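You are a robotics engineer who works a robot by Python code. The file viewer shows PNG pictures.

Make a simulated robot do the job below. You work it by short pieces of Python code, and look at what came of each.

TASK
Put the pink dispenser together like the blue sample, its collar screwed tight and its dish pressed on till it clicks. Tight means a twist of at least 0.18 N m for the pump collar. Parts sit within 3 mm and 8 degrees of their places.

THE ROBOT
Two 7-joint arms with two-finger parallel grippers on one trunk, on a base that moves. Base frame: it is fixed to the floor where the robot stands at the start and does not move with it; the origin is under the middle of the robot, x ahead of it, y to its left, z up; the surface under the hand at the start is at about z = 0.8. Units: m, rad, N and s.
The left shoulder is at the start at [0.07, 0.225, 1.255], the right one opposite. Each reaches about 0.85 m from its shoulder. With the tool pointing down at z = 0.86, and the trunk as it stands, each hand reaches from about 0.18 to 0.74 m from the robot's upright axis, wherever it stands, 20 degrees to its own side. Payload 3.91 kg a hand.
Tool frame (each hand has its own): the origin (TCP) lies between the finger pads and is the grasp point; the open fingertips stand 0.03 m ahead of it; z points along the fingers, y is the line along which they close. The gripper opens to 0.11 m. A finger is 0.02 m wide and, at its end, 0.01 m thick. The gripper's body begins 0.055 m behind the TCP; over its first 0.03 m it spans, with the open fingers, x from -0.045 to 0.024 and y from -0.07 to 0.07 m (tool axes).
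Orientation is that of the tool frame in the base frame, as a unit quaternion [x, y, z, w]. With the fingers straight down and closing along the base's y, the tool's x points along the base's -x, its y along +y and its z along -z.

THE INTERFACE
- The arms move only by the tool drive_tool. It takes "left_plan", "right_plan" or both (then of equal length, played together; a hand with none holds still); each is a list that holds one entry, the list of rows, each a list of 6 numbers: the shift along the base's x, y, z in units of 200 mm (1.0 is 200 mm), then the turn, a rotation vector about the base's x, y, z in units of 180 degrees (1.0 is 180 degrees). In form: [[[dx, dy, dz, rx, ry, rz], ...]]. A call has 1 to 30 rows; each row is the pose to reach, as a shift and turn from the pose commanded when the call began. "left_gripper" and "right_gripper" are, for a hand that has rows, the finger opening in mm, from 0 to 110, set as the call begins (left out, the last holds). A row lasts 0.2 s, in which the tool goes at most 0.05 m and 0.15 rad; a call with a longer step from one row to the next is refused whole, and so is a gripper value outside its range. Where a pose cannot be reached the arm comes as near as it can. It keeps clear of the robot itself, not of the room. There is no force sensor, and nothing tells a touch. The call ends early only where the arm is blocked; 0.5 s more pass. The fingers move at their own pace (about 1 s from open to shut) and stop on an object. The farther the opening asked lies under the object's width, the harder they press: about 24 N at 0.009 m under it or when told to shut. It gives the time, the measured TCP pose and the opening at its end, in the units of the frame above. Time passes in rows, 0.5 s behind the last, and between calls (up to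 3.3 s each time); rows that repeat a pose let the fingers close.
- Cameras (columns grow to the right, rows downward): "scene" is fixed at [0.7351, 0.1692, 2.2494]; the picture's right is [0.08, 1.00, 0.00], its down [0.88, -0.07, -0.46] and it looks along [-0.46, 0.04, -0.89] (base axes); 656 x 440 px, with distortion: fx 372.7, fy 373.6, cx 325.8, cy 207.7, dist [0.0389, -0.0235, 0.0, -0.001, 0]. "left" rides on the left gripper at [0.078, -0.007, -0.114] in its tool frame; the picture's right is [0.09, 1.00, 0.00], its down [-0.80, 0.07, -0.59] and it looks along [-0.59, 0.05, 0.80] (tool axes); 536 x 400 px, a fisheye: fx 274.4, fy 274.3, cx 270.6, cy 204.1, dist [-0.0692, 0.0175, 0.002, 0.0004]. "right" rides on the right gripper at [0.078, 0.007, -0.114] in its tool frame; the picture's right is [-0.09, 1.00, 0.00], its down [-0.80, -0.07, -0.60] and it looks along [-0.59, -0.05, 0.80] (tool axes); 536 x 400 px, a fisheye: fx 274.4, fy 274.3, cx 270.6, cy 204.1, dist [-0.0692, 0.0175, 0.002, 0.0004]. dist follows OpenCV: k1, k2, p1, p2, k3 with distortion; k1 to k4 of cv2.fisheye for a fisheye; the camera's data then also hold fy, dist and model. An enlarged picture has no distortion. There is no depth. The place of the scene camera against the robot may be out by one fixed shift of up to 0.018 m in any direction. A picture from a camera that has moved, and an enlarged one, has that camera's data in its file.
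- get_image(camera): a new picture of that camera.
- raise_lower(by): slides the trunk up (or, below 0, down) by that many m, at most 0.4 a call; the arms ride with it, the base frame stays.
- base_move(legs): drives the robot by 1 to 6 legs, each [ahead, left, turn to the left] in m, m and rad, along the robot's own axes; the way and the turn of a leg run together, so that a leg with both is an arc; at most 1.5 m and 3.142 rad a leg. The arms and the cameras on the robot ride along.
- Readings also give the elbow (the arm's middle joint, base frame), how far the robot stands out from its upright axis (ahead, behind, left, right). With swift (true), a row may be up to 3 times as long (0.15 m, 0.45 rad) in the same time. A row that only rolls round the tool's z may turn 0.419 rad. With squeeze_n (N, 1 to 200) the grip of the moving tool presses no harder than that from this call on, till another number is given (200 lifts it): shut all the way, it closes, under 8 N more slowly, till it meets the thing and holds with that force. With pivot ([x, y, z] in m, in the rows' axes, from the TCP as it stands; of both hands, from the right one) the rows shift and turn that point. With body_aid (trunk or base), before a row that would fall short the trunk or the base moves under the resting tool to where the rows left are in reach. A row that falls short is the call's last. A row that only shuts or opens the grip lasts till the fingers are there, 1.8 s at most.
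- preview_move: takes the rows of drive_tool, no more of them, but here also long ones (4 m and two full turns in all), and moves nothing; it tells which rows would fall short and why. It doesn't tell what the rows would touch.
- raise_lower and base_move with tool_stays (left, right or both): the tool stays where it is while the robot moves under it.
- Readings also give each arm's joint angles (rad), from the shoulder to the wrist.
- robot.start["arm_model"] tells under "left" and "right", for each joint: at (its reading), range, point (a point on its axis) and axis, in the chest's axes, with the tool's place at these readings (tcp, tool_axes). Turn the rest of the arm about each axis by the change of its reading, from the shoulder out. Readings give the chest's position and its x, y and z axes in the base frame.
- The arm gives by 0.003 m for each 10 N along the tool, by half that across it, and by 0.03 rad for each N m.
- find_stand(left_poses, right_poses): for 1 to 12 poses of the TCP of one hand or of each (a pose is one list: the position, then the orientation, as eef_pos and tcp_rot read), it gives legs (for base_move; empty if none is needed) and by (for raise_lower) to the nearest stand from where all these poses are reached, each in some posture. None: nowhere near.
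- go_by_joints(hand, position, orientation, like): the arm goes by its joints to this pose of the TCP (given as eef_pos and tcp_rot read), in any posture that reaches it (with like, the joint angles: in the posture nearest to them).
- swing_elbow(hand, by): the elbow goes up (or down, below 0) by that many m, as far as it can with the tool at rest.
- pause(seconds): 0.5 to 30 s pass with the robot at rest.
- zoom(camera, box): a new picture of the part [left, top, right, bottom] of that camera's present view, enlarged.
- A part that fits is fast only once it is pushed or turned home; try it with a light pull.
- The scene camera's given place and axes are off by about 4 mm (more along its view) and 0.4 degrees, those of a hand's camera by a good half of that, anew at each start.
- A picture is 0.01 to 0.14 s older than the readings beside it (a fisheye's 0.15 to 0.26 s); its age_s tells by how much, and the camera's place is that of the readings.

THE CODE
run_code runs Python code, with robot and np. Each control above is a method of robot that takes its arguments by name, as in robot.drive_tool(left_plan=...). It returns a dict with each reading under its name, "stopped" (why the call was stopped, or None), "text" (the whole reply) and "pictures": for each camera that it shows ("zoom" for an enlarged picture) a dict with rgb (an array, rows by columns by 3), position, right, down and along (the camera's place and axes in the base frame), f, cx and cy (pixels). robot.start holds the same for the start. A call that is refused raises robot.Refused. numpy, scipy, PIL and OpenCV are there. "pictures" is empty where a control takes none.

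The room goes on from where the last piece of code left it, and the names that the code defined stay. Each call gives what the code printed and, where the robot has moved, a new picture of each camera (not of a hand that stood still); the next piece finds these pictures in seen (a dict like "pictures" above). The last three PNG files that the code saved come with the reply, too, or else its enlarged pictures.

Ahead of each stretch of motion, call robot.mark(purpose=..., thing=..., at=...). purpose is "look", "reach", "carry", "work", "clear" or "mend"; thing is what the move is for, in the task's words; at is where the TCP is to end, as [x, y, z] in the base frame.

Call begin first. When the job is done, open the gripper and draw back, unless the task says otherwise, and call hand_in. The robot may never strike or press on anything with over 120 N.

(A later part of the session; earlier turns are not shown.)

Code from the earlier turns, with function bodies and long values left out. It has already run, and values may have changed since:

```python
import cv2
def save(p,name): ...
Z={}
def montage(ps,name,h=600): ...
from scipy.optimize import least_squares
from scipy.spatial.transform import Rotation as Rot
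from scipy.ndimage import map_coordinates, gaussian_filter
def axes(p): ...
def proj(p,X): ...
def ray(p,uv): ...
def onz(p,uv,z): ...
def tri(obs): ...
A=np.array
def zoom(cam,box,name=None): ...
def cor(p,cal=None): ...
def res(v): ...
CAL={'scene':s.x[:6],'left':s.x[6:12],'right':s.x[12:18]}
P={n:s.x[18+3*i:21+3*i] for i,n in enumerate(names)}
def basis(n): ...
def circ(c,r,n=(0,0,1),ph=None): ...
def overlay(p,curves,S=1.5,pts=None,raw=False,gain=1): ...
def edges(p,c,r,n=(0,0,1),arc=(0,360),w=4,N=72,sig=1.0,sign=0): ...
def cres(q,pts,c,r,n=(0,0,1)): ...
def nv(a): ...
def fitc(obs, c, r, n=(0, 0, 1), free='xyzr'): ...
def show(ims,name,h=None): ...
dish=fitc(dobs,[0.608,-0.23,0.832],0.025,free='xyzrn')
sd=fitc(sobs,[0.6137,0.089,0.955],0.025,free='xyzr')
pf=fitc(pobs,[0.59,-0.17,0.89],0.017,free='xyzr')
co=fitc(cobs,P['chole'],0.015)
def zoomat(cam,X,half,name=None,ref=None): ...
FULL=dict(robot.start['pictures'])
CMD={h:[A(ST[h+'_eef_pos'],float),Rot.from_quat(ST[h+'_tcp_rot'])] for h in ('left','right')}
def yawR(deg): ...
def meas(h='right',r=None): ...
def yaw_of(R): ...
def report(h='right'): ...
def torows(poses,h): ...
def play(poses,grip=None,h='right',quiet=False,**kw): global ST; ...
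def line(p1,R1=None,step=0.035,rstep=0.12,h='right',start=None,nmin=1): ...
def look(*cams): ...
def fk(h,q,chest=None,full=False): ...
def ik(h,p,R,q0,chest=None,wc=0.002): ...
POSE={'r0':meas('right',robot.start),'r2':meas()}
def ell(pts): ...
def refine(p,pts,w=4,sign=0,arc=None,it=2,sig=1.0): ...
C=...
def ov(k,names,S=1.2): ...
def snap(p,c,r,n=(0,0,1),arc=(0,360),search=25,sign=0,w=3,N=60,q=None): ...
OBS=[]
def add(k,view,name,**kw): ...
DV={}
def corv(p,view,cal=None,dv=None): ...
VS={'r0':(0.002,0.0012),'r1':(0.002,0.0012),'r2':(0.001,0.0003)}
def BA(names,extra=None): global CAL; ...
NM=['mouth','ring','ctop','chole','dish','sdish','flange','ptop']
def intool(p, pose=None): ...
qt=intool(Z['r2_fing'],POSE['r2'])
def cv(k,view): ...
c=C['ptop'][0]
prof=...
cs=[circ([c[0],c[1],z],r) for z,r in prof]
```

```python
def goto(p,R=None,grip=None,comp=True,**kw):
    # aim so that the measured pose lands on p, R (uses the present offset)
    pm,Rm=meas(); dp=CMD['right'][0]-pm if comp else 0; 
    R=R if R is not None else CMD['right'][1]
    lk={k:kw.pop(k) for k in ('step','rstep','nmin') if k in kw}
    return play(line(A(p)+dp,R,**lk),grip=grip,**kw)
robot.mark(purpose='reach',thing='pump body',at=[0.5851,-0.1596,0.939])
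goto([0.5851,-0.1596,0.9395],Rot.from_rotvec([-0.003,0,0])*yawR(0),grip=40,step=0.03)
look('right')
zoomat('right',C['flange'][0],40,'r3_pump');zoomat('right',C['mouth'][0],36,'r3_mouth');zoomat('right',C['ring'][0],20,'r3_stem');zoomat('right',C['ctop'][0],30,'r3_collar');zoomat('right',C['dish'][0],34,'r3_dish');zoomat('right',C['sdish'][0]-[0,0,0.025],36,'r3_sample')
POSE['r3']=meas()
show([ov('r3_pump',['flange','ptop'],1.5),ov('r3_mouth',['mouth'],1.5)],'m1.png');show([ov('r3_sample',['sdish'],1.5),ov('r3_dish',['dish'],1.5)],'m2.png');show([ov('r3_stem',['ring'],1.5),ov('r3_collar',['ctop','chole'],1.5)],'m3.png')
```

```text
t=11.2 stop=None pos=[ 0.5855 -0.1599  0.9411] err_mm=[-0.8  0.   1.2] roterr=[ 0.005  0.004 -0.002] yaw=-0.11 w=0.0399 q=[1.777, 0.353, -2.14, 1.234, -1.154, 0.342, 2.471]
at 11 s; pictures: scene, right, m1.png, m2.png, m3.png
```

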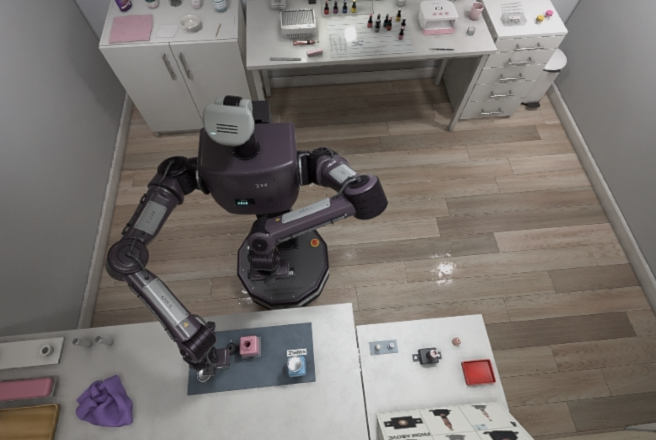

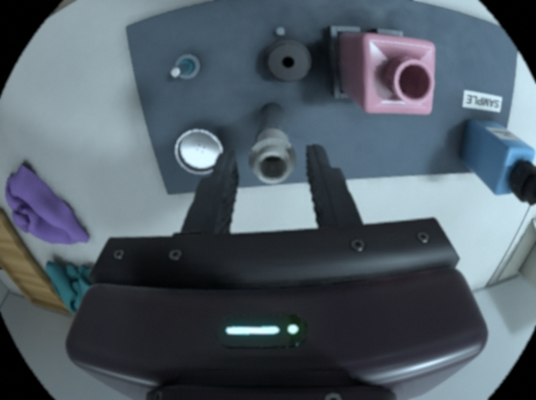

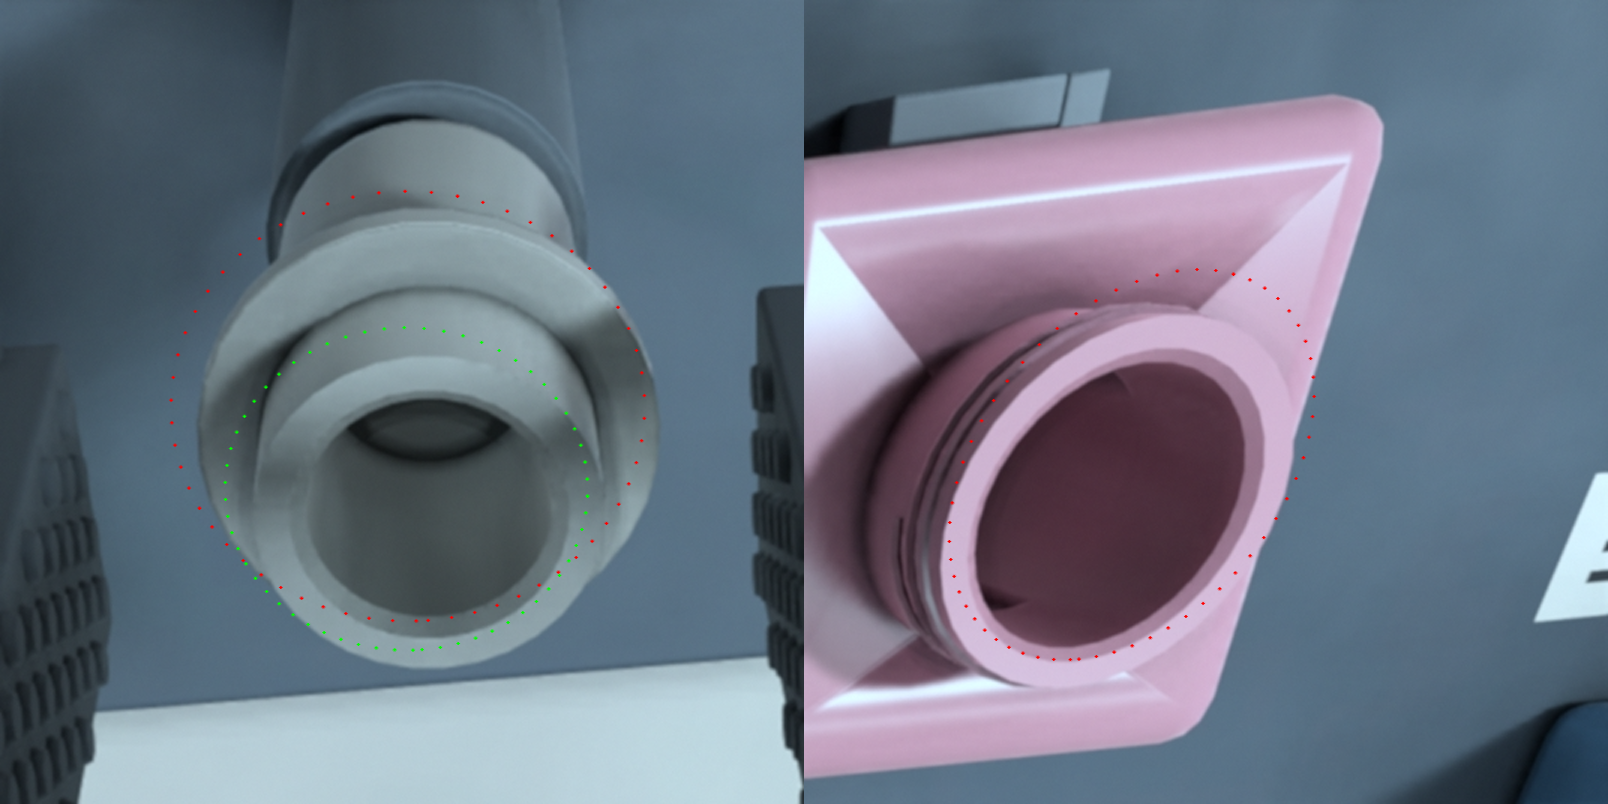

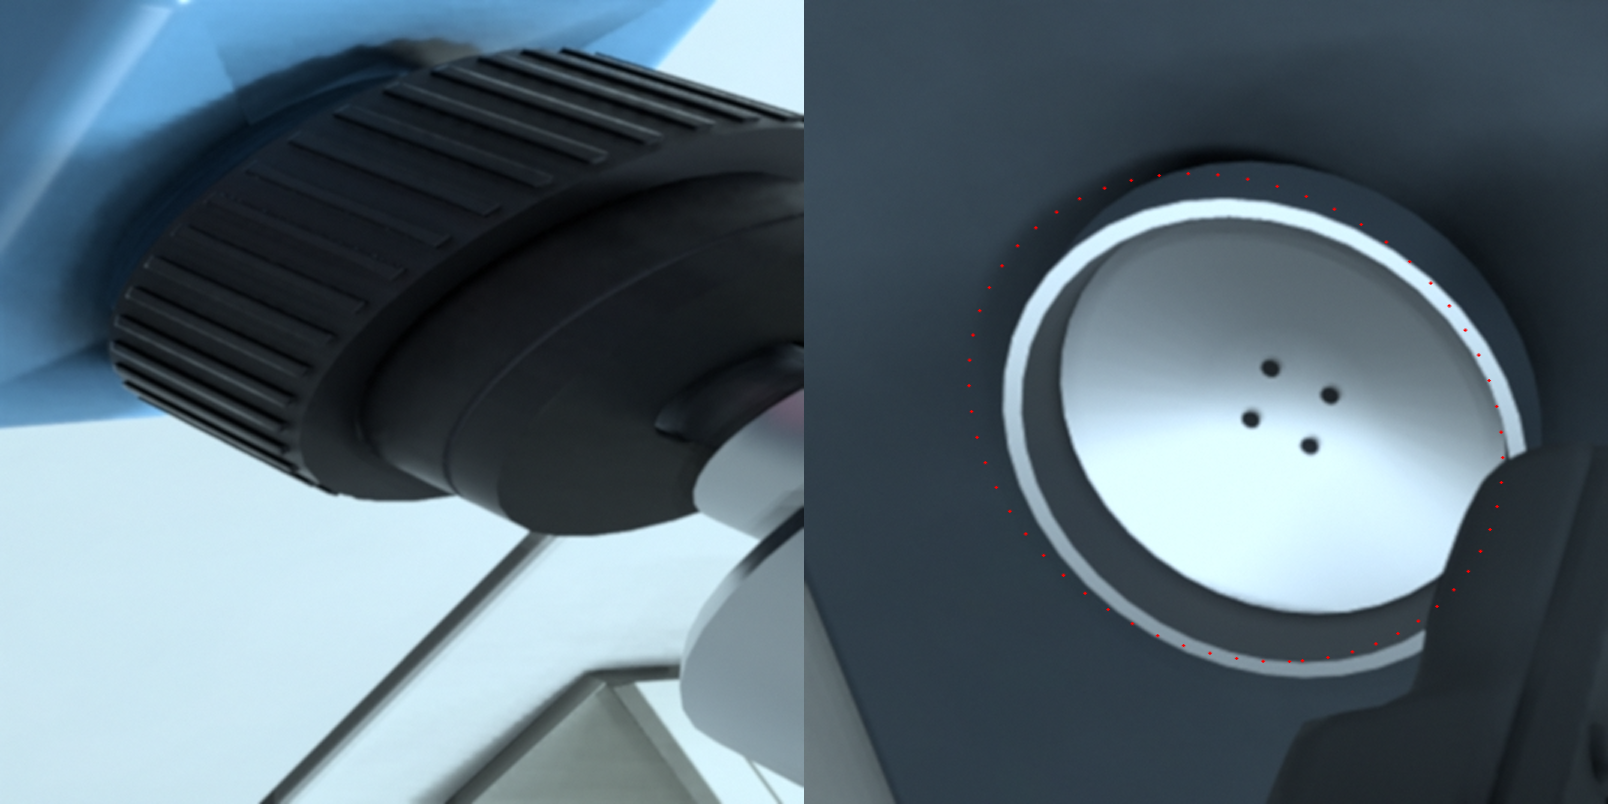

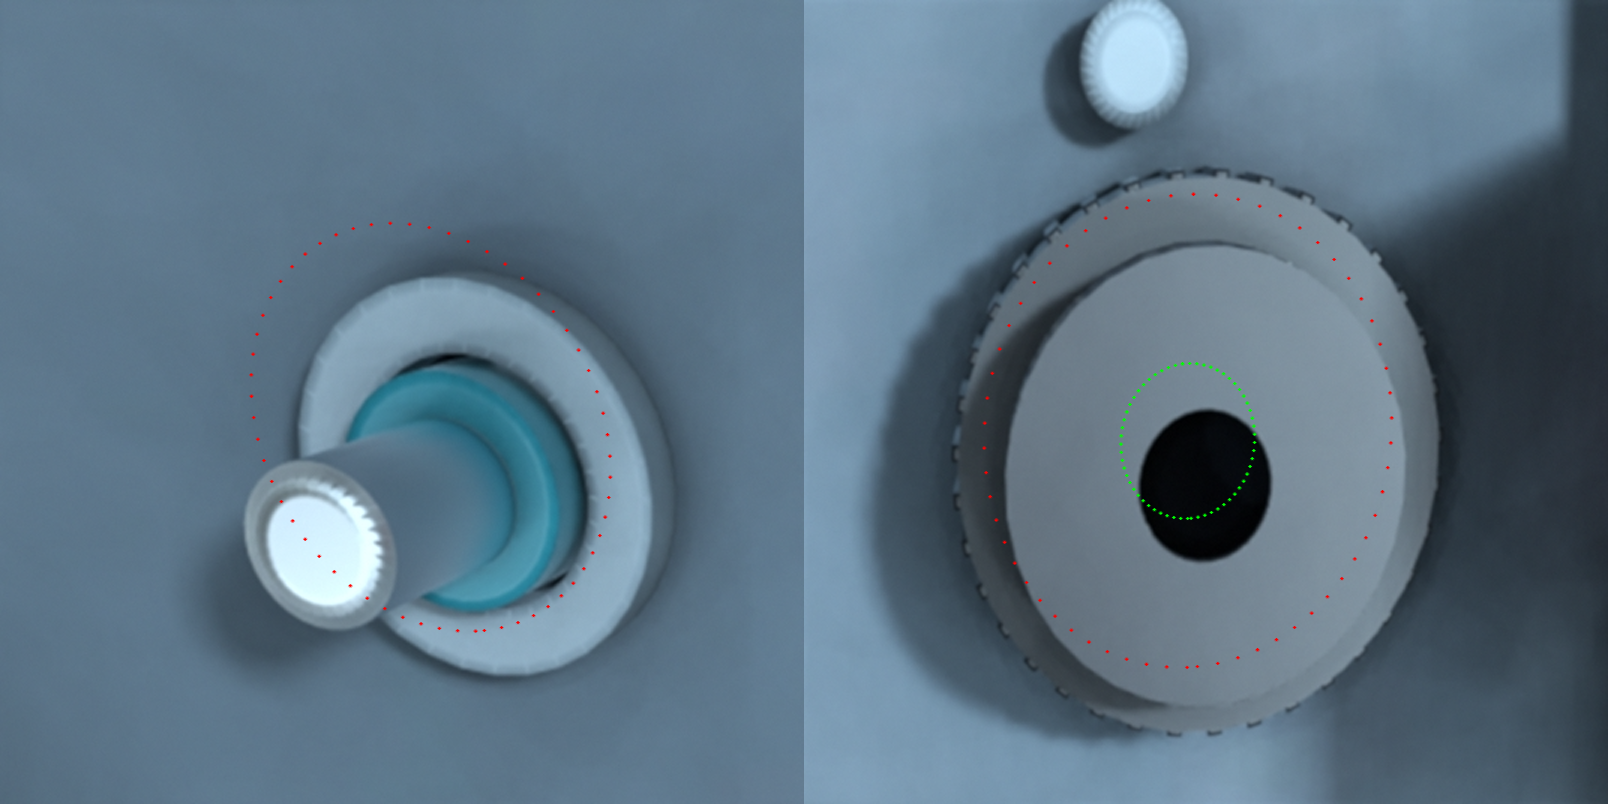

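```python
add('r3_mouth','r3','mouth',sign=-1,search=40,w=6);add('r3_stem','r3','ring',sign=-1,search=45,w=6);add('r3_collar','r3','ctop',search=40,w=6);add('r3_collar','r3','chole',sign=1,search=40,w=4);add('r3_dish','r3','dish',sign=-1,search=30,w=7)
add('r3_pump','r3','flange',arc=(80,280),search=30,w=5,sign=-1);add('r3_pump','r3','ptop',search=30,w=5,sign=-1)
VS={'r0':(0.003,0.0013),'r1':(0.003,0.0013),'r2':(0.003,0.0013),'r3':(0.003,0.0013)}
BA(NM)
def reedge():
    for i,(k,view,n,e) in enumerate(OBS):
        q=cv(k,view); ph=np.linspace(0,2*np.pi,361); uv=proj(q,circ(*C[n],ph=ph))
show([overlay(cv('r3_pump','r3'),[circ(*C['flange']),circ(*C['ptop'])],1.5),overlay(cv('r3_mouth','r3'),[circ(*C['mouth'])],1.5)],'m1.png')
for v in ('r0','r2','r3'):
    k={'r0':'r0_mouth','r2':'r2_mouth','r3':'r3_mouth'}[v]; p=Z[k]; pos,R=POSE[v]
    print(v,R.inv().apply(p['position']-pos)*1000,R.inv().apply(axes(p)).ravel())
print(CMD['right'][0],POSE['r3'][0])
```

```text
mouth [536.49 -70.57 908.12  14.59] [('r2_mouth', 0.3), ('r1_mouth', 0.3), ('r0_mouth', 0.2), ('s2', 0.2), ('l2', 0.1), ('r3_mouth', 0.8)]
ring [ 528.05 -230.36  816.     11.94] [('r2_stem', 0.2), ('r1_stem', 0.1), ('r0_stem', 0.3), ('s1', 0.2), ('l1', 0.2), ('r3_stem', 0.3)]
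ctop [ 534.28 -142.69  836.69   15.46] [('r2_collar', 0.3), ('r1_collar', 0.2), ('r4', 0.1), ('s2', 0.1), ('r3_collar', 0.2)]
chole [ 534.28 -142.67  836.69    5.08] [('r2_collar', 0.2), ('r1_collar', 0.1), ('r4', 0.2), ('s2', 0.1), ('r3_collar', 0.2)]
dish [ 609.37 -230.59  830.96   23.  ] [('r2_dish', 0.1), ('r1_dish', 0.1), ('r6', 0.1), ('s5', 0.2), ('r3_dish', 0.2)]
sdish [614.93  89.94 954.45  22.96] [('r2_sample', 0.2), ('r1_sample', 0.1), ('r5', 0.2), ('s3', 0.1)]
flange [ 587.31 -159.92  904.27   14.87] [('r2_pump', 0.4), ('r1_pump', 0.3), ('s4', 0.4), ('r3_pump', 0.6)]
ptop [ 587.33 -160.07  914.46   10.85] [('r2_pump', 0.4), ('r1_pump', 0.2), ('s4', 0.4), ('r3_pump', 0.6)]
{'scene': array([-0.1,  4.8, -0.8,  4.3,  2.6,  3.4]), 'left': array([ 2.3,  0.1, -0. ,  1. , -1.2, -1.7]), 'right': array([-0.5, -2.6, -1.3, -0.8,  1.5,  1.6]), 'none': array([0., 0., 0., 0., 0., 0.])}
{'r0': array([-0.5,  0.1,  0.5, -0.1,  0.2, -0.7]), 'r1': array([-1.1, -0.7, -0.9,  0.3, -0.1, -0.1]), 'r2': array([-0.5, -1.9, -0.4,  1.8,  0.3, -0.5]), 'r3': array([-0.3,  2.6,  0.6, -0.7, -1. ,  1.8])}
r0 [  79.1282    6.3282 -114.0295] [-0.0886  0.9961  0.0005 -0.7999 -0.0708 -0.596  -0.5936 -0.0532  0.803 ]
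r2 [  77.8       6.7611 -115.2739] [-0.0901  0.9959  0.001  -0.8019 -0.0719 -0.5931 -0.5906 -0.0542  0.8051]
r3 [  77.068     7.5728 -113.0776] [-0.0887  0.9961 -0.001  -0.8004 -0.0719 -0.5952 -0.5929 -0.052   0.8036]
[ 0.5863 -0.1599  0.9399] [ 0.5855 -0.1599  0.9411]
at 11 s; pictures: m1.png
```

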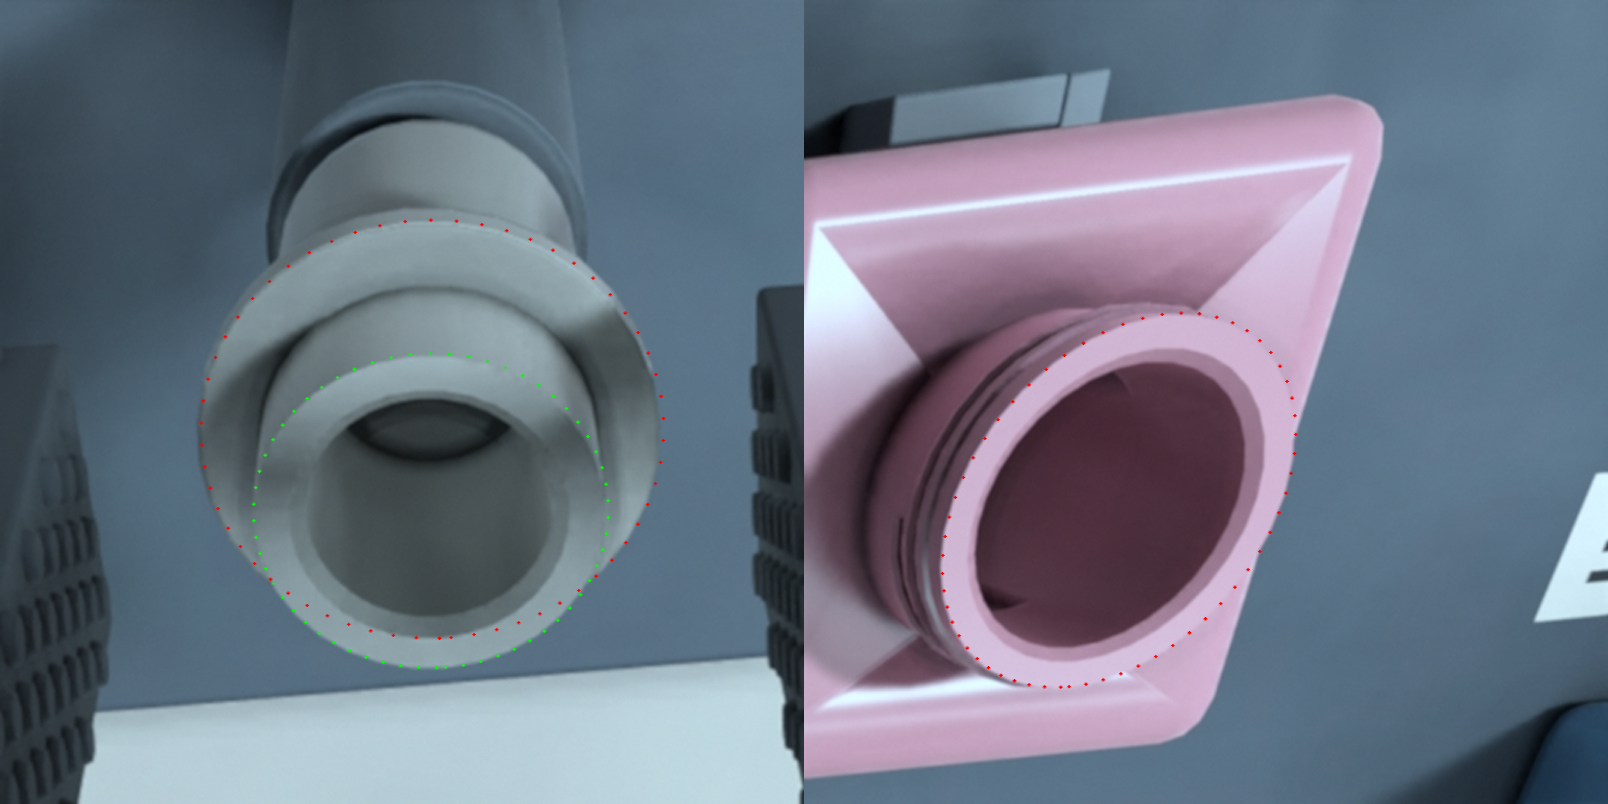

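```python
M0=A([[-0.089,0.996,0.0003],[-0.8007,-0.0715,-0.5947],[-0.5924,-0.0531,0.8039]]);U,_,V=np.linalg.svd(M0);M0=U@V; m0=A([0.078,0.007,-0.114])
MOUNT=CAL['right'].copy()
def mount(mt=None):
    mt=MOUNT if mt is None else mt
    return m0+mt[3:]@M0, Rot.from_rotvec(mt[:3]).as_matrix().T@M0
def camat(p,T,mt=None):
    m,M=mount(mt); q=dict(p); q['position']=T[0]+T[1].apply(m); q['right'],q['down'],q['along']=T[1].apply(M); q['cam']='none'; return q
def toolfrompic(p):
    R=Rot.from_matrix(axes(p).T@M0); return p['position']-R.apply(m0),R
IDT=(np.zeros(3),Rot.identity())
VIEW={}
def newview(v,pic,ms,cmd):
    pr=[(toolfrompic(pic),0.001,0.0018),(ms,0.001,0.0018)]
    if cmd is not None: pr.append(((A(cmd[0]).copy(),cmd[1]),0.0007,0.004))
    w=A([1/s**2 for _,s,_ in pr]); p=sum(T[0]*k for (T,_,_),k in zip(pr,w))/w.sum()
    w=A([1/s**2 for _,_,s in pr]); R=Rot.concatenate([T[1] for T,_,_ in pr]).mean(weights=w)
    VIEW[v]={'pr':pr,'T':(p,R),'T0':(p,R)}
newview('r0',Z['r0_mouth'],POSE['r0'],None)
newview('r1',Z['r1_mouth'],(A([0.5489,-0.2122,1.0332]),Rot.from_quat([0,1,0,0.001])),None)
newview('r2',Z['r2_mouth'],POSE['r2'],([0.5864,-0.1596,1.03],yawR(0)))
newview('r3',Z['r3_mouth'],POSE['r3'],CMD['right'])
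TIPS=[('r2_fing',A(uv)/(900/536)-0.2,sx,sy,0.05) for uv,sx,sy in [((188,311),1,-1),((217,462),-1,-1),((662,272),1,1),((658,435),-1,1)]]
LV={'l0':np.zeros(6)}
def cam(k,view,cal=None,TT=None,mt=None):
    if view in VIEW: return camat(Z[k],(TT or {}).get(view) or VIEW[view]['T'],mt)
    q=cor(Z[k],cal); q['cam']='none'; return q
TIE=[('ctop','chole',3,1e-4),('flange','ptop',2,1.5e-4)]
def BA2(names,views=None,verbose=True):
    global CAL,MOUNT
    views=views or list(VIEW); obs=[o for o in OBS if o[2] in names and len(o[3])>5 and (o[1] in views or o[1] not in VIEW)]
    o=19+6*len(views)
    v0=np.r_[CAL['scene'],CAL['left'],MOUNT,0.001,np.zeros(6*len(views)),np.concatenate([np.r_[C[n][0],C[n][1]] for n in names])]
    base={k:VIEW[k]['T'] for k in views}
    def unpack(v): return {'scene':v[:6],'left':v[6:12],'right':v[12:18],'none':np.zeros(6)},{k:(base[k][0]+v[22+6*i:25+6*i],Rot.from_rotvec(v[19+6*i:22+6*i])*base[k][1]) for i,k in enumerate(views)},{n:v[o+4*i:o+4*i+4] for i,n in enumerate(names)}
    cache={}
    def f(v):
        cal,TT,c=unpack(v); r=[]
        for j,(k,view,n,e) in enumerate(obs):
            i=views.index(view) if view in views else -1
            key=(j,c[n].tobytes(),(v[12:18].tobytes()+v[19+6*i:25+6*i].tobytes()) if i>=0 else v[:12].tobytes())
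            if key not in cache: cache[key]=cres(cam(k,view,cal,TT,v[12:18]),e,c[n][:3],c[n][3])/1.5
            r.append(cache[key])
        r+=[v[:3]/0.005,v[3:6]/0.012,v[6:9]/0.0035,v[9:12]/0.002,v[12:15]/0.003,v[15:18]/0.0016]
        for k in views:
            for (p,R),sp,sr in VIEW[k]['pr']: r+=[(TT[k][0]-p)/sp,(TT[k][1]*R.inv()).as_rotvec()/sr]
        for k,uv,sx,sy,w in TIPS:
            X=onz(camat(Z[k],IDT,v[12:18]),uv,0.03); r.append([(X[0]-sx*0.01)/0.001,(X[1]-sy*(w/2+v[18]))/0.0003])
        for a,b,d,s in TIE:
            if a in c and b in c: r.append((c[a][:d]-c[b][:d])/s)
        if 'dish' in c and 'sdish' in c: r.append([(c['dish'][3]-c['sdish'][3])/0.00005])
        return np.concatenate(r)
    s=least_squares(f,v0,loss='soft_l1',f_scale=1.5,x_scale=0.001,max_nfev=15); cal,TT,c=unpack(s.x); CAL=cal; MOUNT=s.x[12:18].copy()
    for k in views:
        VIEW[k]['T']=TT[k]
        if verbose: print(k,TT[k][0]*1000,[np.round((TT[k][0]-p)*1000,1) for (p,R),_,_ in VIEW[k]['pr']],'rot-last',np.round((TT[k][1]*VIEW[k]['pr'][-1][0][1].inv()).as_rotvec()*1000,1),'tilt',np.round(TT[k][1].as_matrix()[:2,2]*1000,1))
    for n in names:
        C[n]=[c[n][:3].copy(),c[n][3]]
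        if verbose: print(n,np.round(c[n]*1000,2),[(k,round(float(np.median(abs(cres(cam(k,view),e,*C[n])))),1)) for k,view,m,e in obs if m==n])
    print({k:np.round(v*1000,1) for k,v in CAL.items()},s.x[18])
BA2(NM)
T=VIEW['r3']['T']; print('ptop in tool',T[1].inv().apply(C['ptop'][0]-T[0])*1000,'flange',T[1].inv().apply(C['flange'][0]-T[0])*1000)
```

```text
r0 [ 463.0025 -348.6283 1140.9286] [array([-0. ,  0.1, -0.8]), array([-1. , -0.6, -0.7])] rot-last [-0.9 -1.   1.1] tilt [-1.   1.1]
r1 [ 549.0118 -212.4334 1032.3876] [array([ 0.2, -0.2, -0.4]), array([ 0.1, -0.2, -0.8])] rot-last [ 0.8 -0.7  0.4] tilt [2.7 0.8]
r2 [ 587.0134 -159.2142 1029.9496] [array([ 1.9,  0.5, -0.8]), array([1.8, 0.1, 0.3]), array([ 0.6,  0.4, -0.1])] rot-last [ 3.1 -0.1 -1.5] tilt [0.1 3.1]
r3 [ 585.4294 -159.9182  941.298 ] [array([-1.1, -0.8,  1.1]), array([-0.1, -0. ,  0.2]), array([-0.9, -0. ,  1.4])] rot-last [ 5.8  5.7 -1.3] tilt [-5.7  2.8]
mouth [536.21 -69.82 907.82  14.61] [('r2_mouth', 0.3), ('r1_mouth', 0.4), ('r0_mouth', 0.2), ('s2', 0.2), ('l2', 0.1), ('r3_mouth', 0.8)]
ring [ 527.93 -229.81  815.53   11.96] [('r2_stem', 0.2), ('r1_stem', 0.1), ('r0_stem', 0.3), ('s1', 0.2), ('l1', 0.2), ('r3_stem', 0.2)]
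ctop [ 534.08 -142.02  836.26   15.48] [('r2_collar', 0.3), ('r1_collar', 0.2), ('r4', 0.1), ('s2', 0.2), ('r3_collar', 0.3)]
chole [ 534.09 -142.    836.26    5.09] [('r2_collar', 0.3), ('r1_collar', 0.1), ('r4', 0.2), ('s2', 0.1), ('r3_collar', 0.3)]
dish [ 609.34 -229.97  830.55   23.03] [('r2_dish', 0.1), ('r1_dish', 0.1), ('r6', 0.1), ('s5', 0.2), ('r3_dish', 0.3)]
sdish [614.59  90.94 954.14  22.99] [('r2_sample', 0.1), ('r1_sample', 0.1), ('r5', 0.2), ('s3', 0.1)]
flange [ 587.17 -159.2   903.95   14.88] [('r2_pump', 0.5), ('r1_pump', 0.4), ('s4', 0.4), ('r3_pump', 0.6)]
ptop [ 587.18 -159.35  914.14   10.87] [('r2_pump', 0.5), ('r1_pump', 0.2), ('s4', 0.4), ('r3_pump', 0.6)]
{'scene': array([-0.6,  4.3, -1.5,  5.6,  1.2,  2.8]), 'left': array([ 2.6,  0.7, -0.7,  1.7, -1.5, -2. ]), 'right': array([-0.5, -2.4, -2.2, -0.3,  1.6,  1.3]), 'none': array([0., 0., 0., 0., 0., 0.])} 0.0008036066084189462
ptop in tool [-1.9096  0.491  27.1452] flange [-1.9487  0.6156 37.3385]
at 11 s; pictures: none, as the robot has not moved
```

```python
def rel(d,R=None,grip=None,**kw):
    lk={k:kw.pop(k) for k in ('step','rstep','nmin') if k in kw}
    return play(line(CMD['right'][0]+A(d),R,**lk),grip=grip,**kw)
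def hold(grip,n=1,**kw): return play([tuple(CMD['right'])]*n,grip=grip,**kw)
rel([0.0017,0.0005,-0.0055],yawR(0),nmin=2)
hold(10)
def shots(v,items):
    look('right'); newview(v,FULL['right'],meas(),CMD['right']); Z[v+'_full']=FULL['right']
    q=camat(FULL['right'],VIEW[v]['T'])
    for n,X,hf in items:
        u,w=proj(q,X)[0]; u=np.clip(u,hf,536-hf); w=np.clip(w,hf,400-hf)
        zoom('right',[u-hf,w-hf,u+hf,w+hf],v+'_'+n)
def addv(k,view,name,**kw):
    q=cam(k,view); e=snap(Z[k],*C[name],q=q,**kw); OBS.append((k,view,name,e)); return e
def locate(v,items):
    # items: (pic,name,kw); solve the tool pose from fixed landmarks
    ob=[(k,n,addv(k,v,n,**kw)) for k,n,kw in items]; B=VIEW[v]['T']
    def TT(x): return (B[0]+x[3:],Rot.from_rotvec(x[:3])*B[1])
    def f(x):
        T=TT(x); r=[cres(camat(Z[k],T),e,*C[n])/1.5 for k,n,e in ob if len(e)>5]
        for (p,R),sp,sr in VIEW[v]['pr']: r+=[(T[0]-p)/sp,(T[1]*R.inv()).as_rotvec()/sr]
        return np.concatenate(r)
    s=least_squares(f,np.zeros(6),loss='soft_l1',f_scale=1.5,x_scale=0.001); T=VIEW[v]['T']=TT(s.x)
    print(v,'T',T[0]*1000,'-cmd',np.round((T[0]-CMD['right'][0])*1000,2),'tilt',np.round(T[1].as_matrix()[:2,2]*1000,1),'yaw',round(yaw_of(T[1]),2),[(n,len(e),round(float(np.median(abs(cres(camat(Z[k],T),e,*C[n])))),1)) for k,n,e in ob if len(e)>5])
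    return T
def ovv(k,view,curves,S=1.5,gain=1): return overlay(cam(k,view),[circ(*C[n]) if isinstance(n,str) else n for n in curves],S,gain=gain)
shots('r4',[('pump',C['flange'][0],42),('mouth',C['mouth'][0],38),('stem',C['ring'][0],20),('collar',C['ctop'][0],30),('dish',C['dish'][0],34)])
T=locate('r4',[('r4_mouth','mouth',dict(sign=-1,search=30,w=5)),('r4_stem','ring',dict(sign=-1,search=35,w=5)),('r4_collar','ctop',dict(search=30,w=5)),('r4_collar','chole',dict(sign=1,search=30)),('r4_dish','dish',dict(sign=-1,search=25,w=5))])
show([ovv('r4_pump','r4',['flange','ptop']),ovv('r4_mouth','r4',['mouth'])],'m1.png')
print('ptop in tool',T[1].inv().apply(C['ptop'][0]-T[0])*1000)
```

```text
t=12.1 stop=None pos=[ 0.5875 -0.1591  0.9347] err_mm=[-0.5  0.3  0.3] roterr=[ 0.004  0.002 -0.004] yaw=-0.23 w=0.0399 q=[1.765, 0.346, -2.143, 1.218, -1.145, 0.34, 2.468]
t=13.0 stop=None pos=[ 0.5876 -0.1592  0.9347] err_mm=[-0.4  0.2  0.3] roterr=[ 0.004  0.002 -0.002] yaw=-0.11 w=0.0207 q=[1.763, 0.344, -2.142, 1.216, -1.147, 0.342, 2.468]
r4 T [ 587.5034 -159.1219  935.6319] -cmd [-0.5   0.28  1.23] tilt [-2.5  4.4] yaw -0.08 [('mouth', 58, 0.2), ('ring', 55, 0.3), ('ctop', 60, 0.2), ('chole', 60, 0.2), ('dish', 60, 0.2)]
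ptop in tool [ 0.2653 -0.3253 21.4877]
at 13 s; pictures: scene, right, m1.png
```

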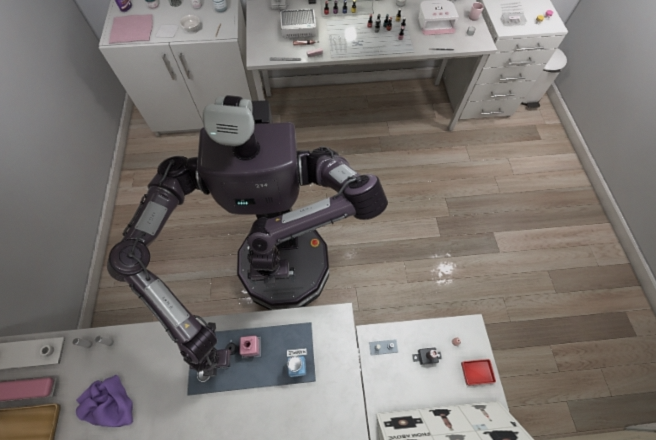

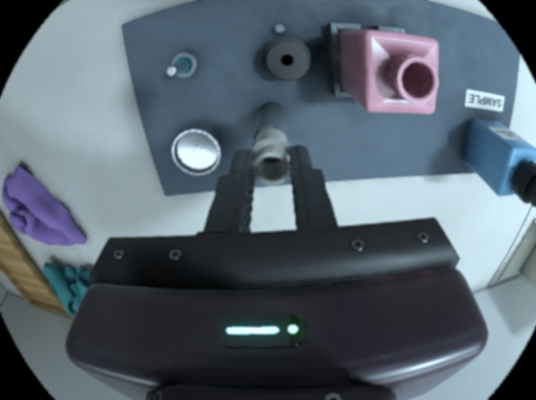

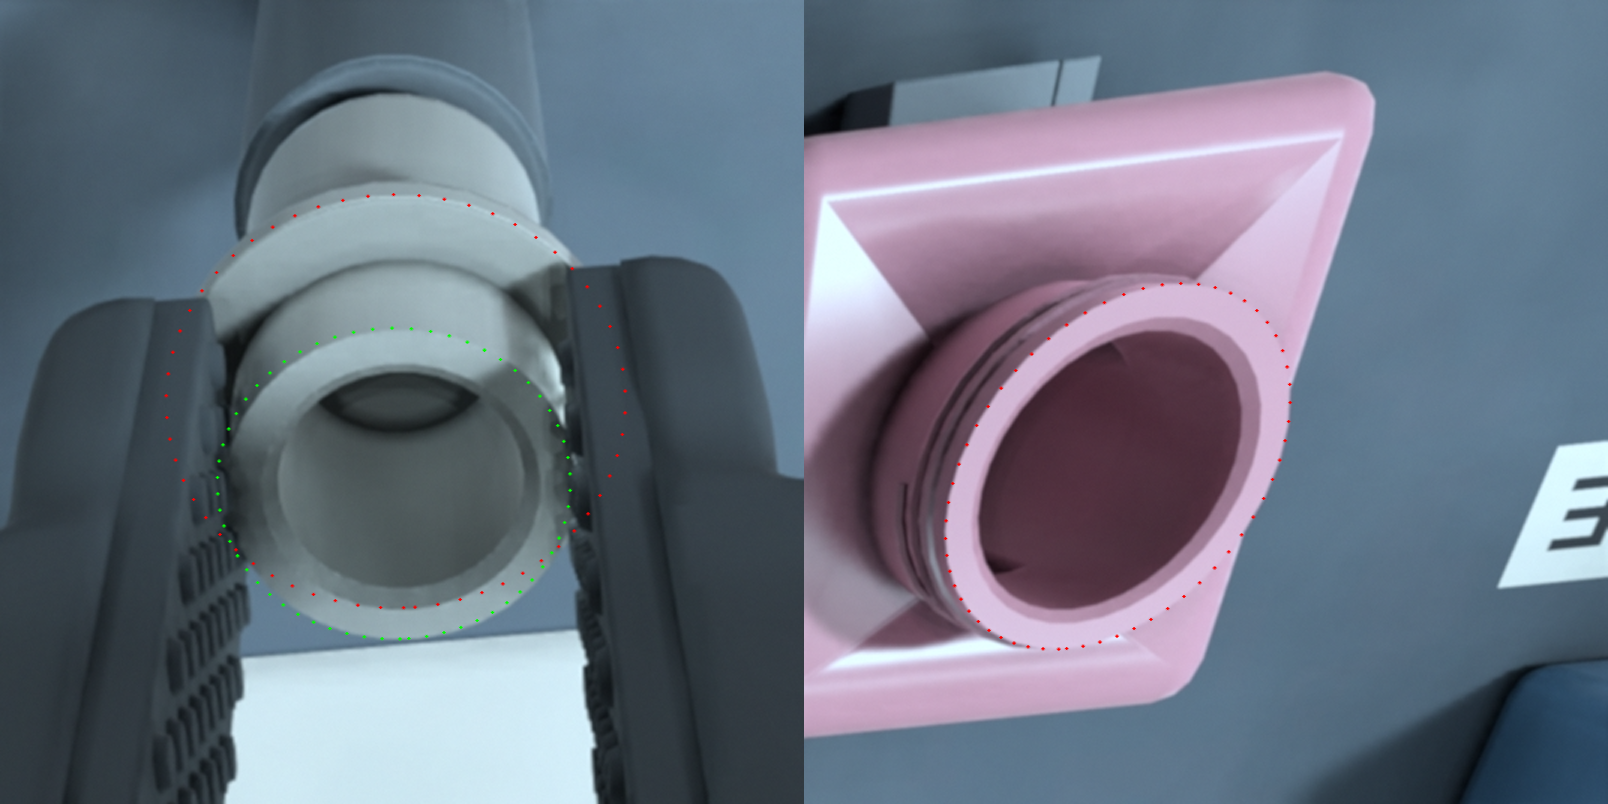

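```python
def path(wps,Rs=None,step=0.03,rstep=0.12,blend=0.02,h='right',n=None):
    # polyline with rounded corners; rotation is interpolated between the given fractions
    pts=[CMD[h][0]]+[A(w,float) for w in wps]; dense=[pts[0]]
    for i in range(1,len(pts)-1):
        a,b,c=pts[i-1],pts[i],pts[i+1]; r1=min(blend,np.linalg.norm(b-a)/2); r2=min(blend,np.linalg.norm(c-b)/2)
        s=b+(a-b)/np.linalg.norm(a-b)*r1; e=b+(c-b)/np.linalg.norm(c-b)*r2
        for t in np.linspace(0,1,12): dense.append((1-t)**2*s+2*t*(1-t)*b+t*t*e)
    dense.append(pts[-1]); dense=A(dense); L=np.r_[0,np.cumsum(np.linalg.norm(np.diff(dense,axis=0),axis=1))]
    n=n or int(np.ceil(1.25*L[-1]/step)); t=np.arange(1,n+1)/n; s=0.55*t+0.45*(3*t*t-2*t**3)
    return [(A([np.interp(k*L[-1],L,dense[:,j]) for j in range(3)]),CMD[h][1] if Rs is None else Rs(k)) for k in s]
p0=CMD['right'][0].copy(); mo=C['mouth'][0]
tgt=A([mo[0]+0.0008,mo[1]-0.0003,p0[2]+0.122])
poses=path([p0+[0,0,0.122],tgt],step=0.025,blend=0.025)
pv=robot.preview_move(right_plan=[torows(poses,'right')])['text']; print(pv)
if 'short' not in pv:
    robot.mark(purpose='carry',thing='pump body',at=[float(mo[0]),float(mo[1]),0.942])
    play(poses)
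    shots('r5',[('pump',tgt-[0,0,0.075],60),('mouth',C['mouth'][0],24),('stem',C['ring'][0],18),('collar',C['ctop'][0],22),('dish',C['dish'][0],22),('sample',C['sdish'][0]-[0,0,0.025],34)])
    look('left','scene'); zoomat('left',mo+[0,0,0.02],30,'l5')
    show([Z['r5_pump'],Z['r5_mouth'],Z['l5']],'m1.png',650)
```

```text
every row is in reach
t=16.4 stop=None pos=[ 0.537  -0.07    1.0562] err_mm=[-0.0105  0.1178 -0.2   ] roterr=[ 0.004  0.004 -0.004] yaw=-0.23 w=0.0207 q=[2.014, 0.262, -2.023, 1.436, -1.299, 0.468, 2.716]
at 16 s; pictures: scene, right, m1.png
```

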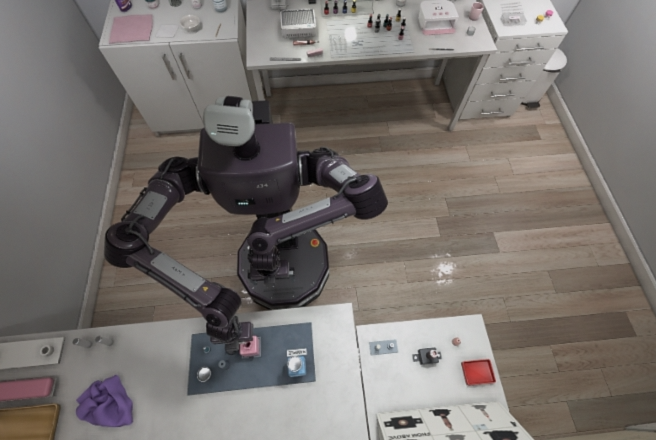

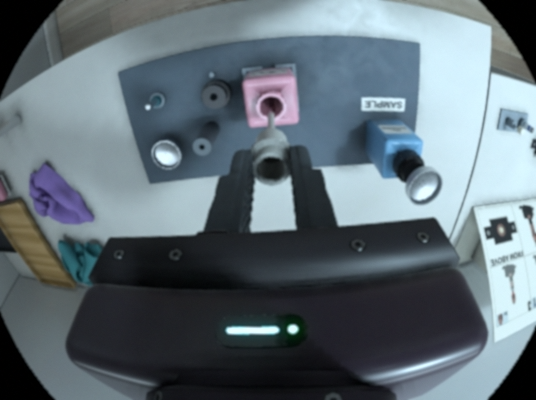

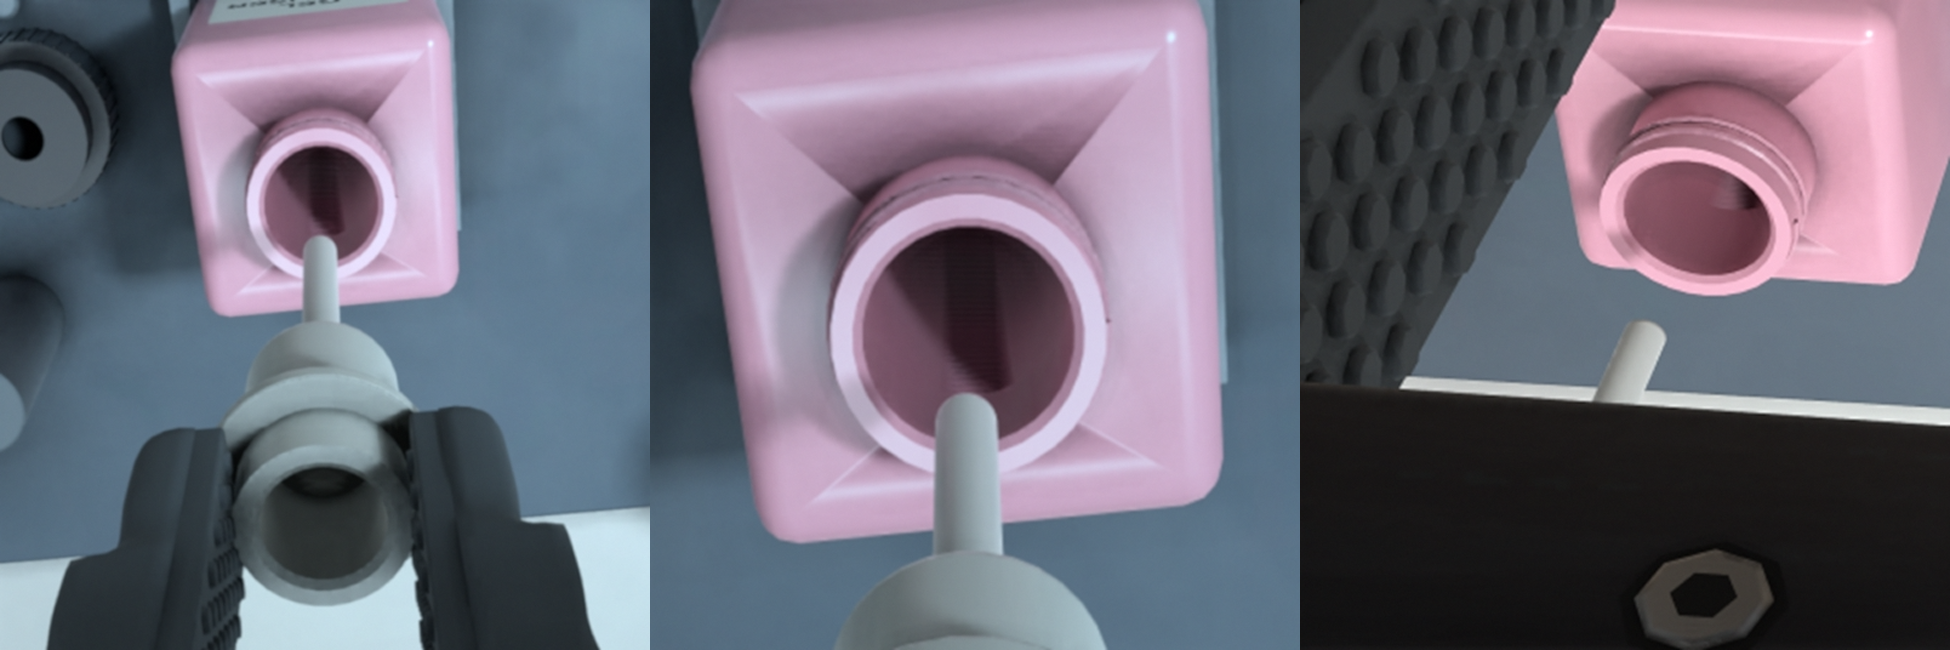

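```python
T=locate('r5',[('r5_mouth','mouth',dict(sign=-1,search=30,w=5,arc=(30,330))),('r5_stem','ring',dict(sign=-1,search=35,w=5)),('r5_collar','ctop',dict(search=30,w=5)),('r5_collar','chole',dict(sign=1,search=30)),('r5_dish','dish',dict(sign=-1,search=25,w=5)),('r5_sample','sdish',dict(search=25,w=5))])
T4=VIEW['r4']['T']
def held(X,Ta,Tb): return Tb[0]+Tb[1].apply(Ta[1].inv().apply(X-Ta[0]))
c=C['ptop'][0]
prof=[(0.9141,0.01087),(0.904,0.01488),(0.8735,0.0105),(0.812,0.003)]
cs=[held(circ([c[0],c[1]+0.0003,z],r),T4,T) for z,r in prof]
zoom('right',[240,105,304,169],'r5_body')
show([ovv('r5_body','r5',cs+['mouth'],1.6),ovv('r5_mouth','r5',cs+['mouth'],1.6)],'m1.png')
show([ovv('l5','l0',cs+['mouth'],1.5),ovv('r5_pump','r5',cs+['mouth'],1.5)],'m2.png')
for z,r in prof: print(z,(held(A([c[0],c[1]+0.0003,z]),T4,T)-C['mouth'][0])*1000)
```

```text
r5 T [ 536.972   -70.0608 1056.8853] -cmd [-0.04  0.06  0.49] tilt [-2.8  3.9] yaw -0.07 [('mouth', 60, 0.3), ('ring', 52, 0.2), ('ctop', 58, 0.3), ('chole', 60, 0.1), ('dish', 60, 0.1), ('sdish', 57, 0.1)]
0.9141 [  0.4346  -0.1847 127.5323]
0.904 [  0.4309  -0.1896 117.4323]
0.8735 [ 0.4196 -0.2044 86.9323]
0.812 [ 0.3969 -0.2343 25.4323]
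at 16 s; pictures: m1.png, m2.png
```

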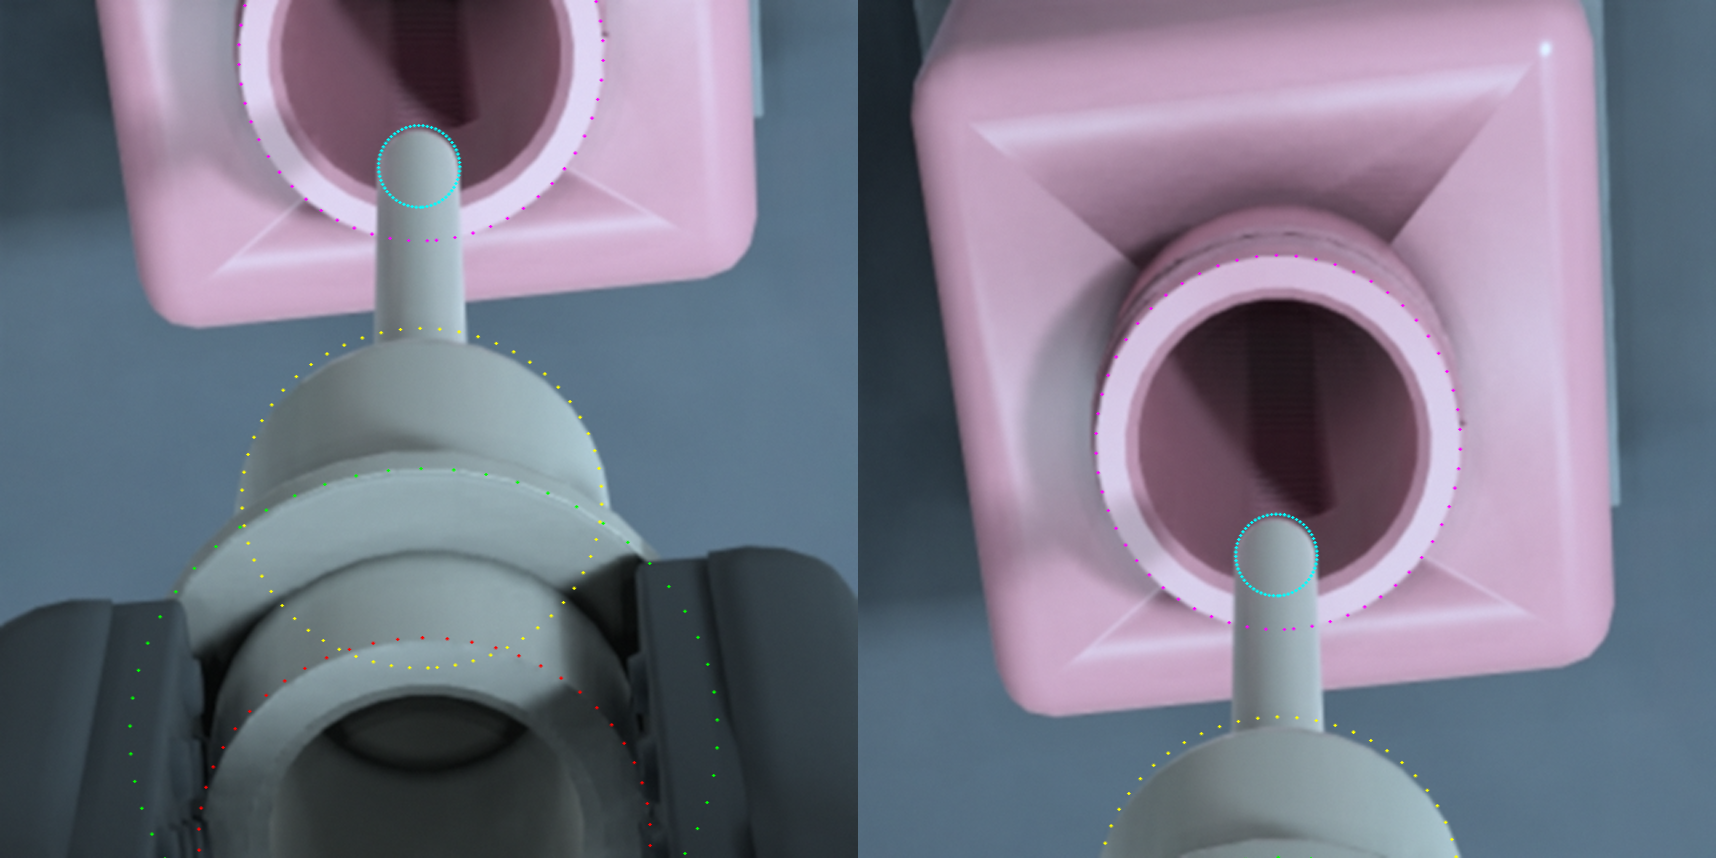

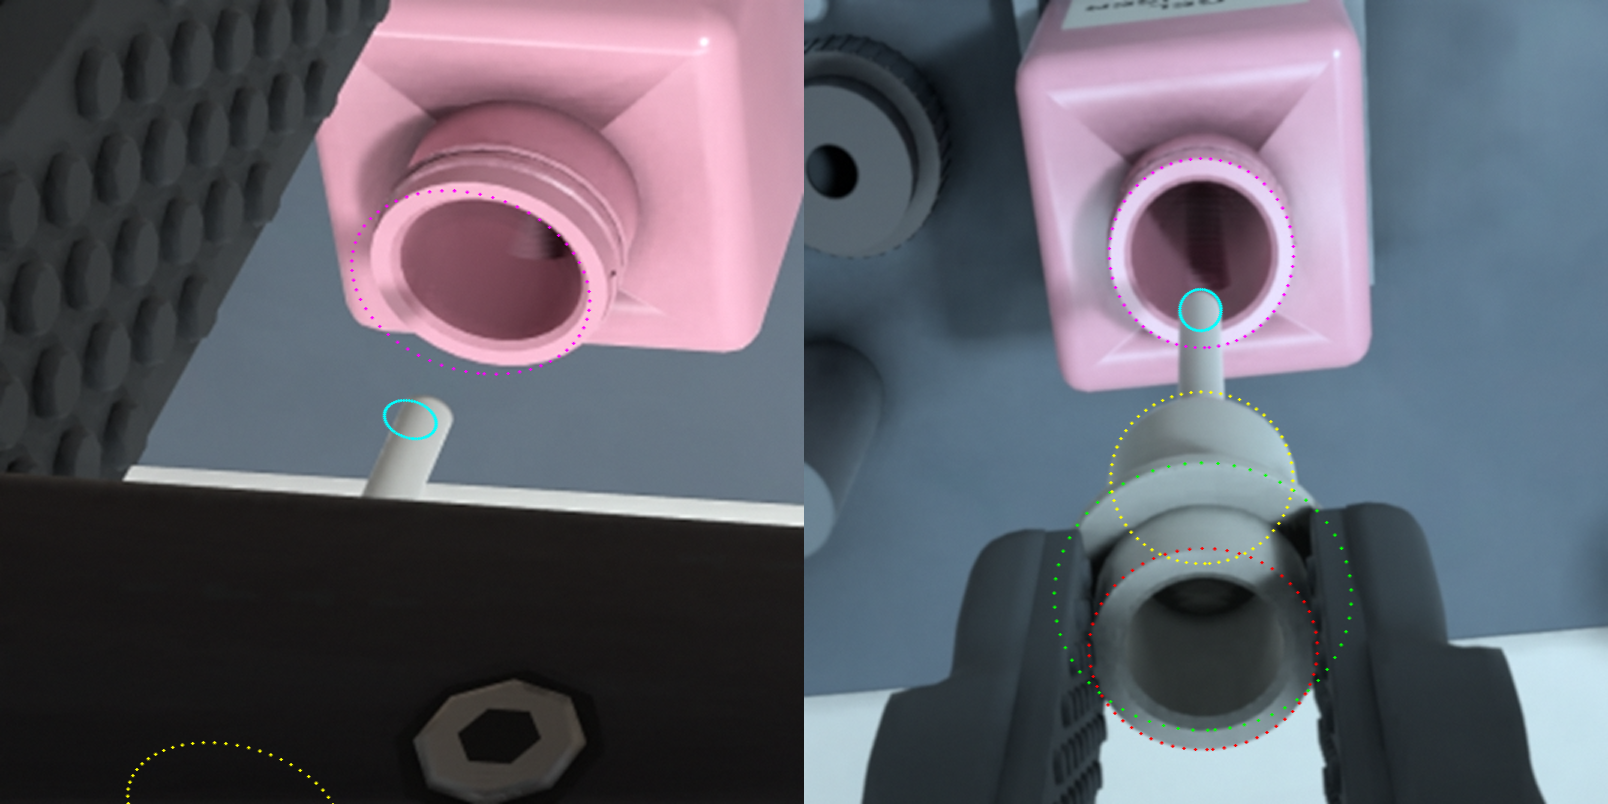

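```python
rel([-0.0003,0.0002,-0.082],step=0.025)
STD=lambda: [('mouth',C['mouth'][0],36),('stem',C['ring'][0],18),('collar',C['ctop'][0],26),('dish',C['dish'][0],26),('sample',C['sdish'][0]-[0,0,0.025],40)]
shots('r6',STD())
T=locate('r6',[('r6_mouth','mouth',dict(sign=-1,search=20,w=5,arc=(90,270))),('r6_stem','ring',dict(sign=-1,search=35,w=5)),('r6_collar','ctop',dict(search=30,w=5)),('r6_collar','chole',dict(sign=1,search=30)),('r6_dish','dish',dict(sign=-1,search=25,w=5)),('r6_sample','sdish',dict(search=25,w=5))])
cs=[held(circ([c[0],c[1]+0.0003,z],r),T4,T) for z,r in prof]
look('left');zoomat('left',mo+[0,0,0.005],24,'l6')
show([ovv('r6_mouth','r6',cs[:3]+['mouth'],1.6),Z['l6']],'m1.png')
for z,r in prof: print(z,(held(A([c[0],c[1]+0.0003,z]),T4,T)-C['mouth'][0])*1000)
```

```text
t=17.9 stop=None pos=[ 0.5362 -0.0705  0.9741] err_mm=[-0.5105 -0.5822 -0.3   ] roterr=[ 0.004  0.002 -0.002] yaw=-0.11 w=0.0207 q=[1.873, 0.251, -2.079, 1.431, -1.176, 0.347, 2.747]
r6 T [538.4975 -69.7421 975.0866] -cmd [1.79 0.18 0.69] tilt [-19.6   3.9] yaw -0.0 [('mouth', 46, 5.5), ('ring', 52, 1.6), ('ctop', 58, 1.0), ('chole', 60, 1.2), ('dish', 60, 1.9), ('sdish', 42, 7.4)]
0.9141 [ 1.6001  0.1333 45.7421]
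0.904 [ 1.4274  0.1283 35.6436]
0.8735 [0.9062 0.113  5.1481]
0.812 [ -0.1448   0.0822 -56.3429]
at 18 s; pictures: scene, right, m1.png
```

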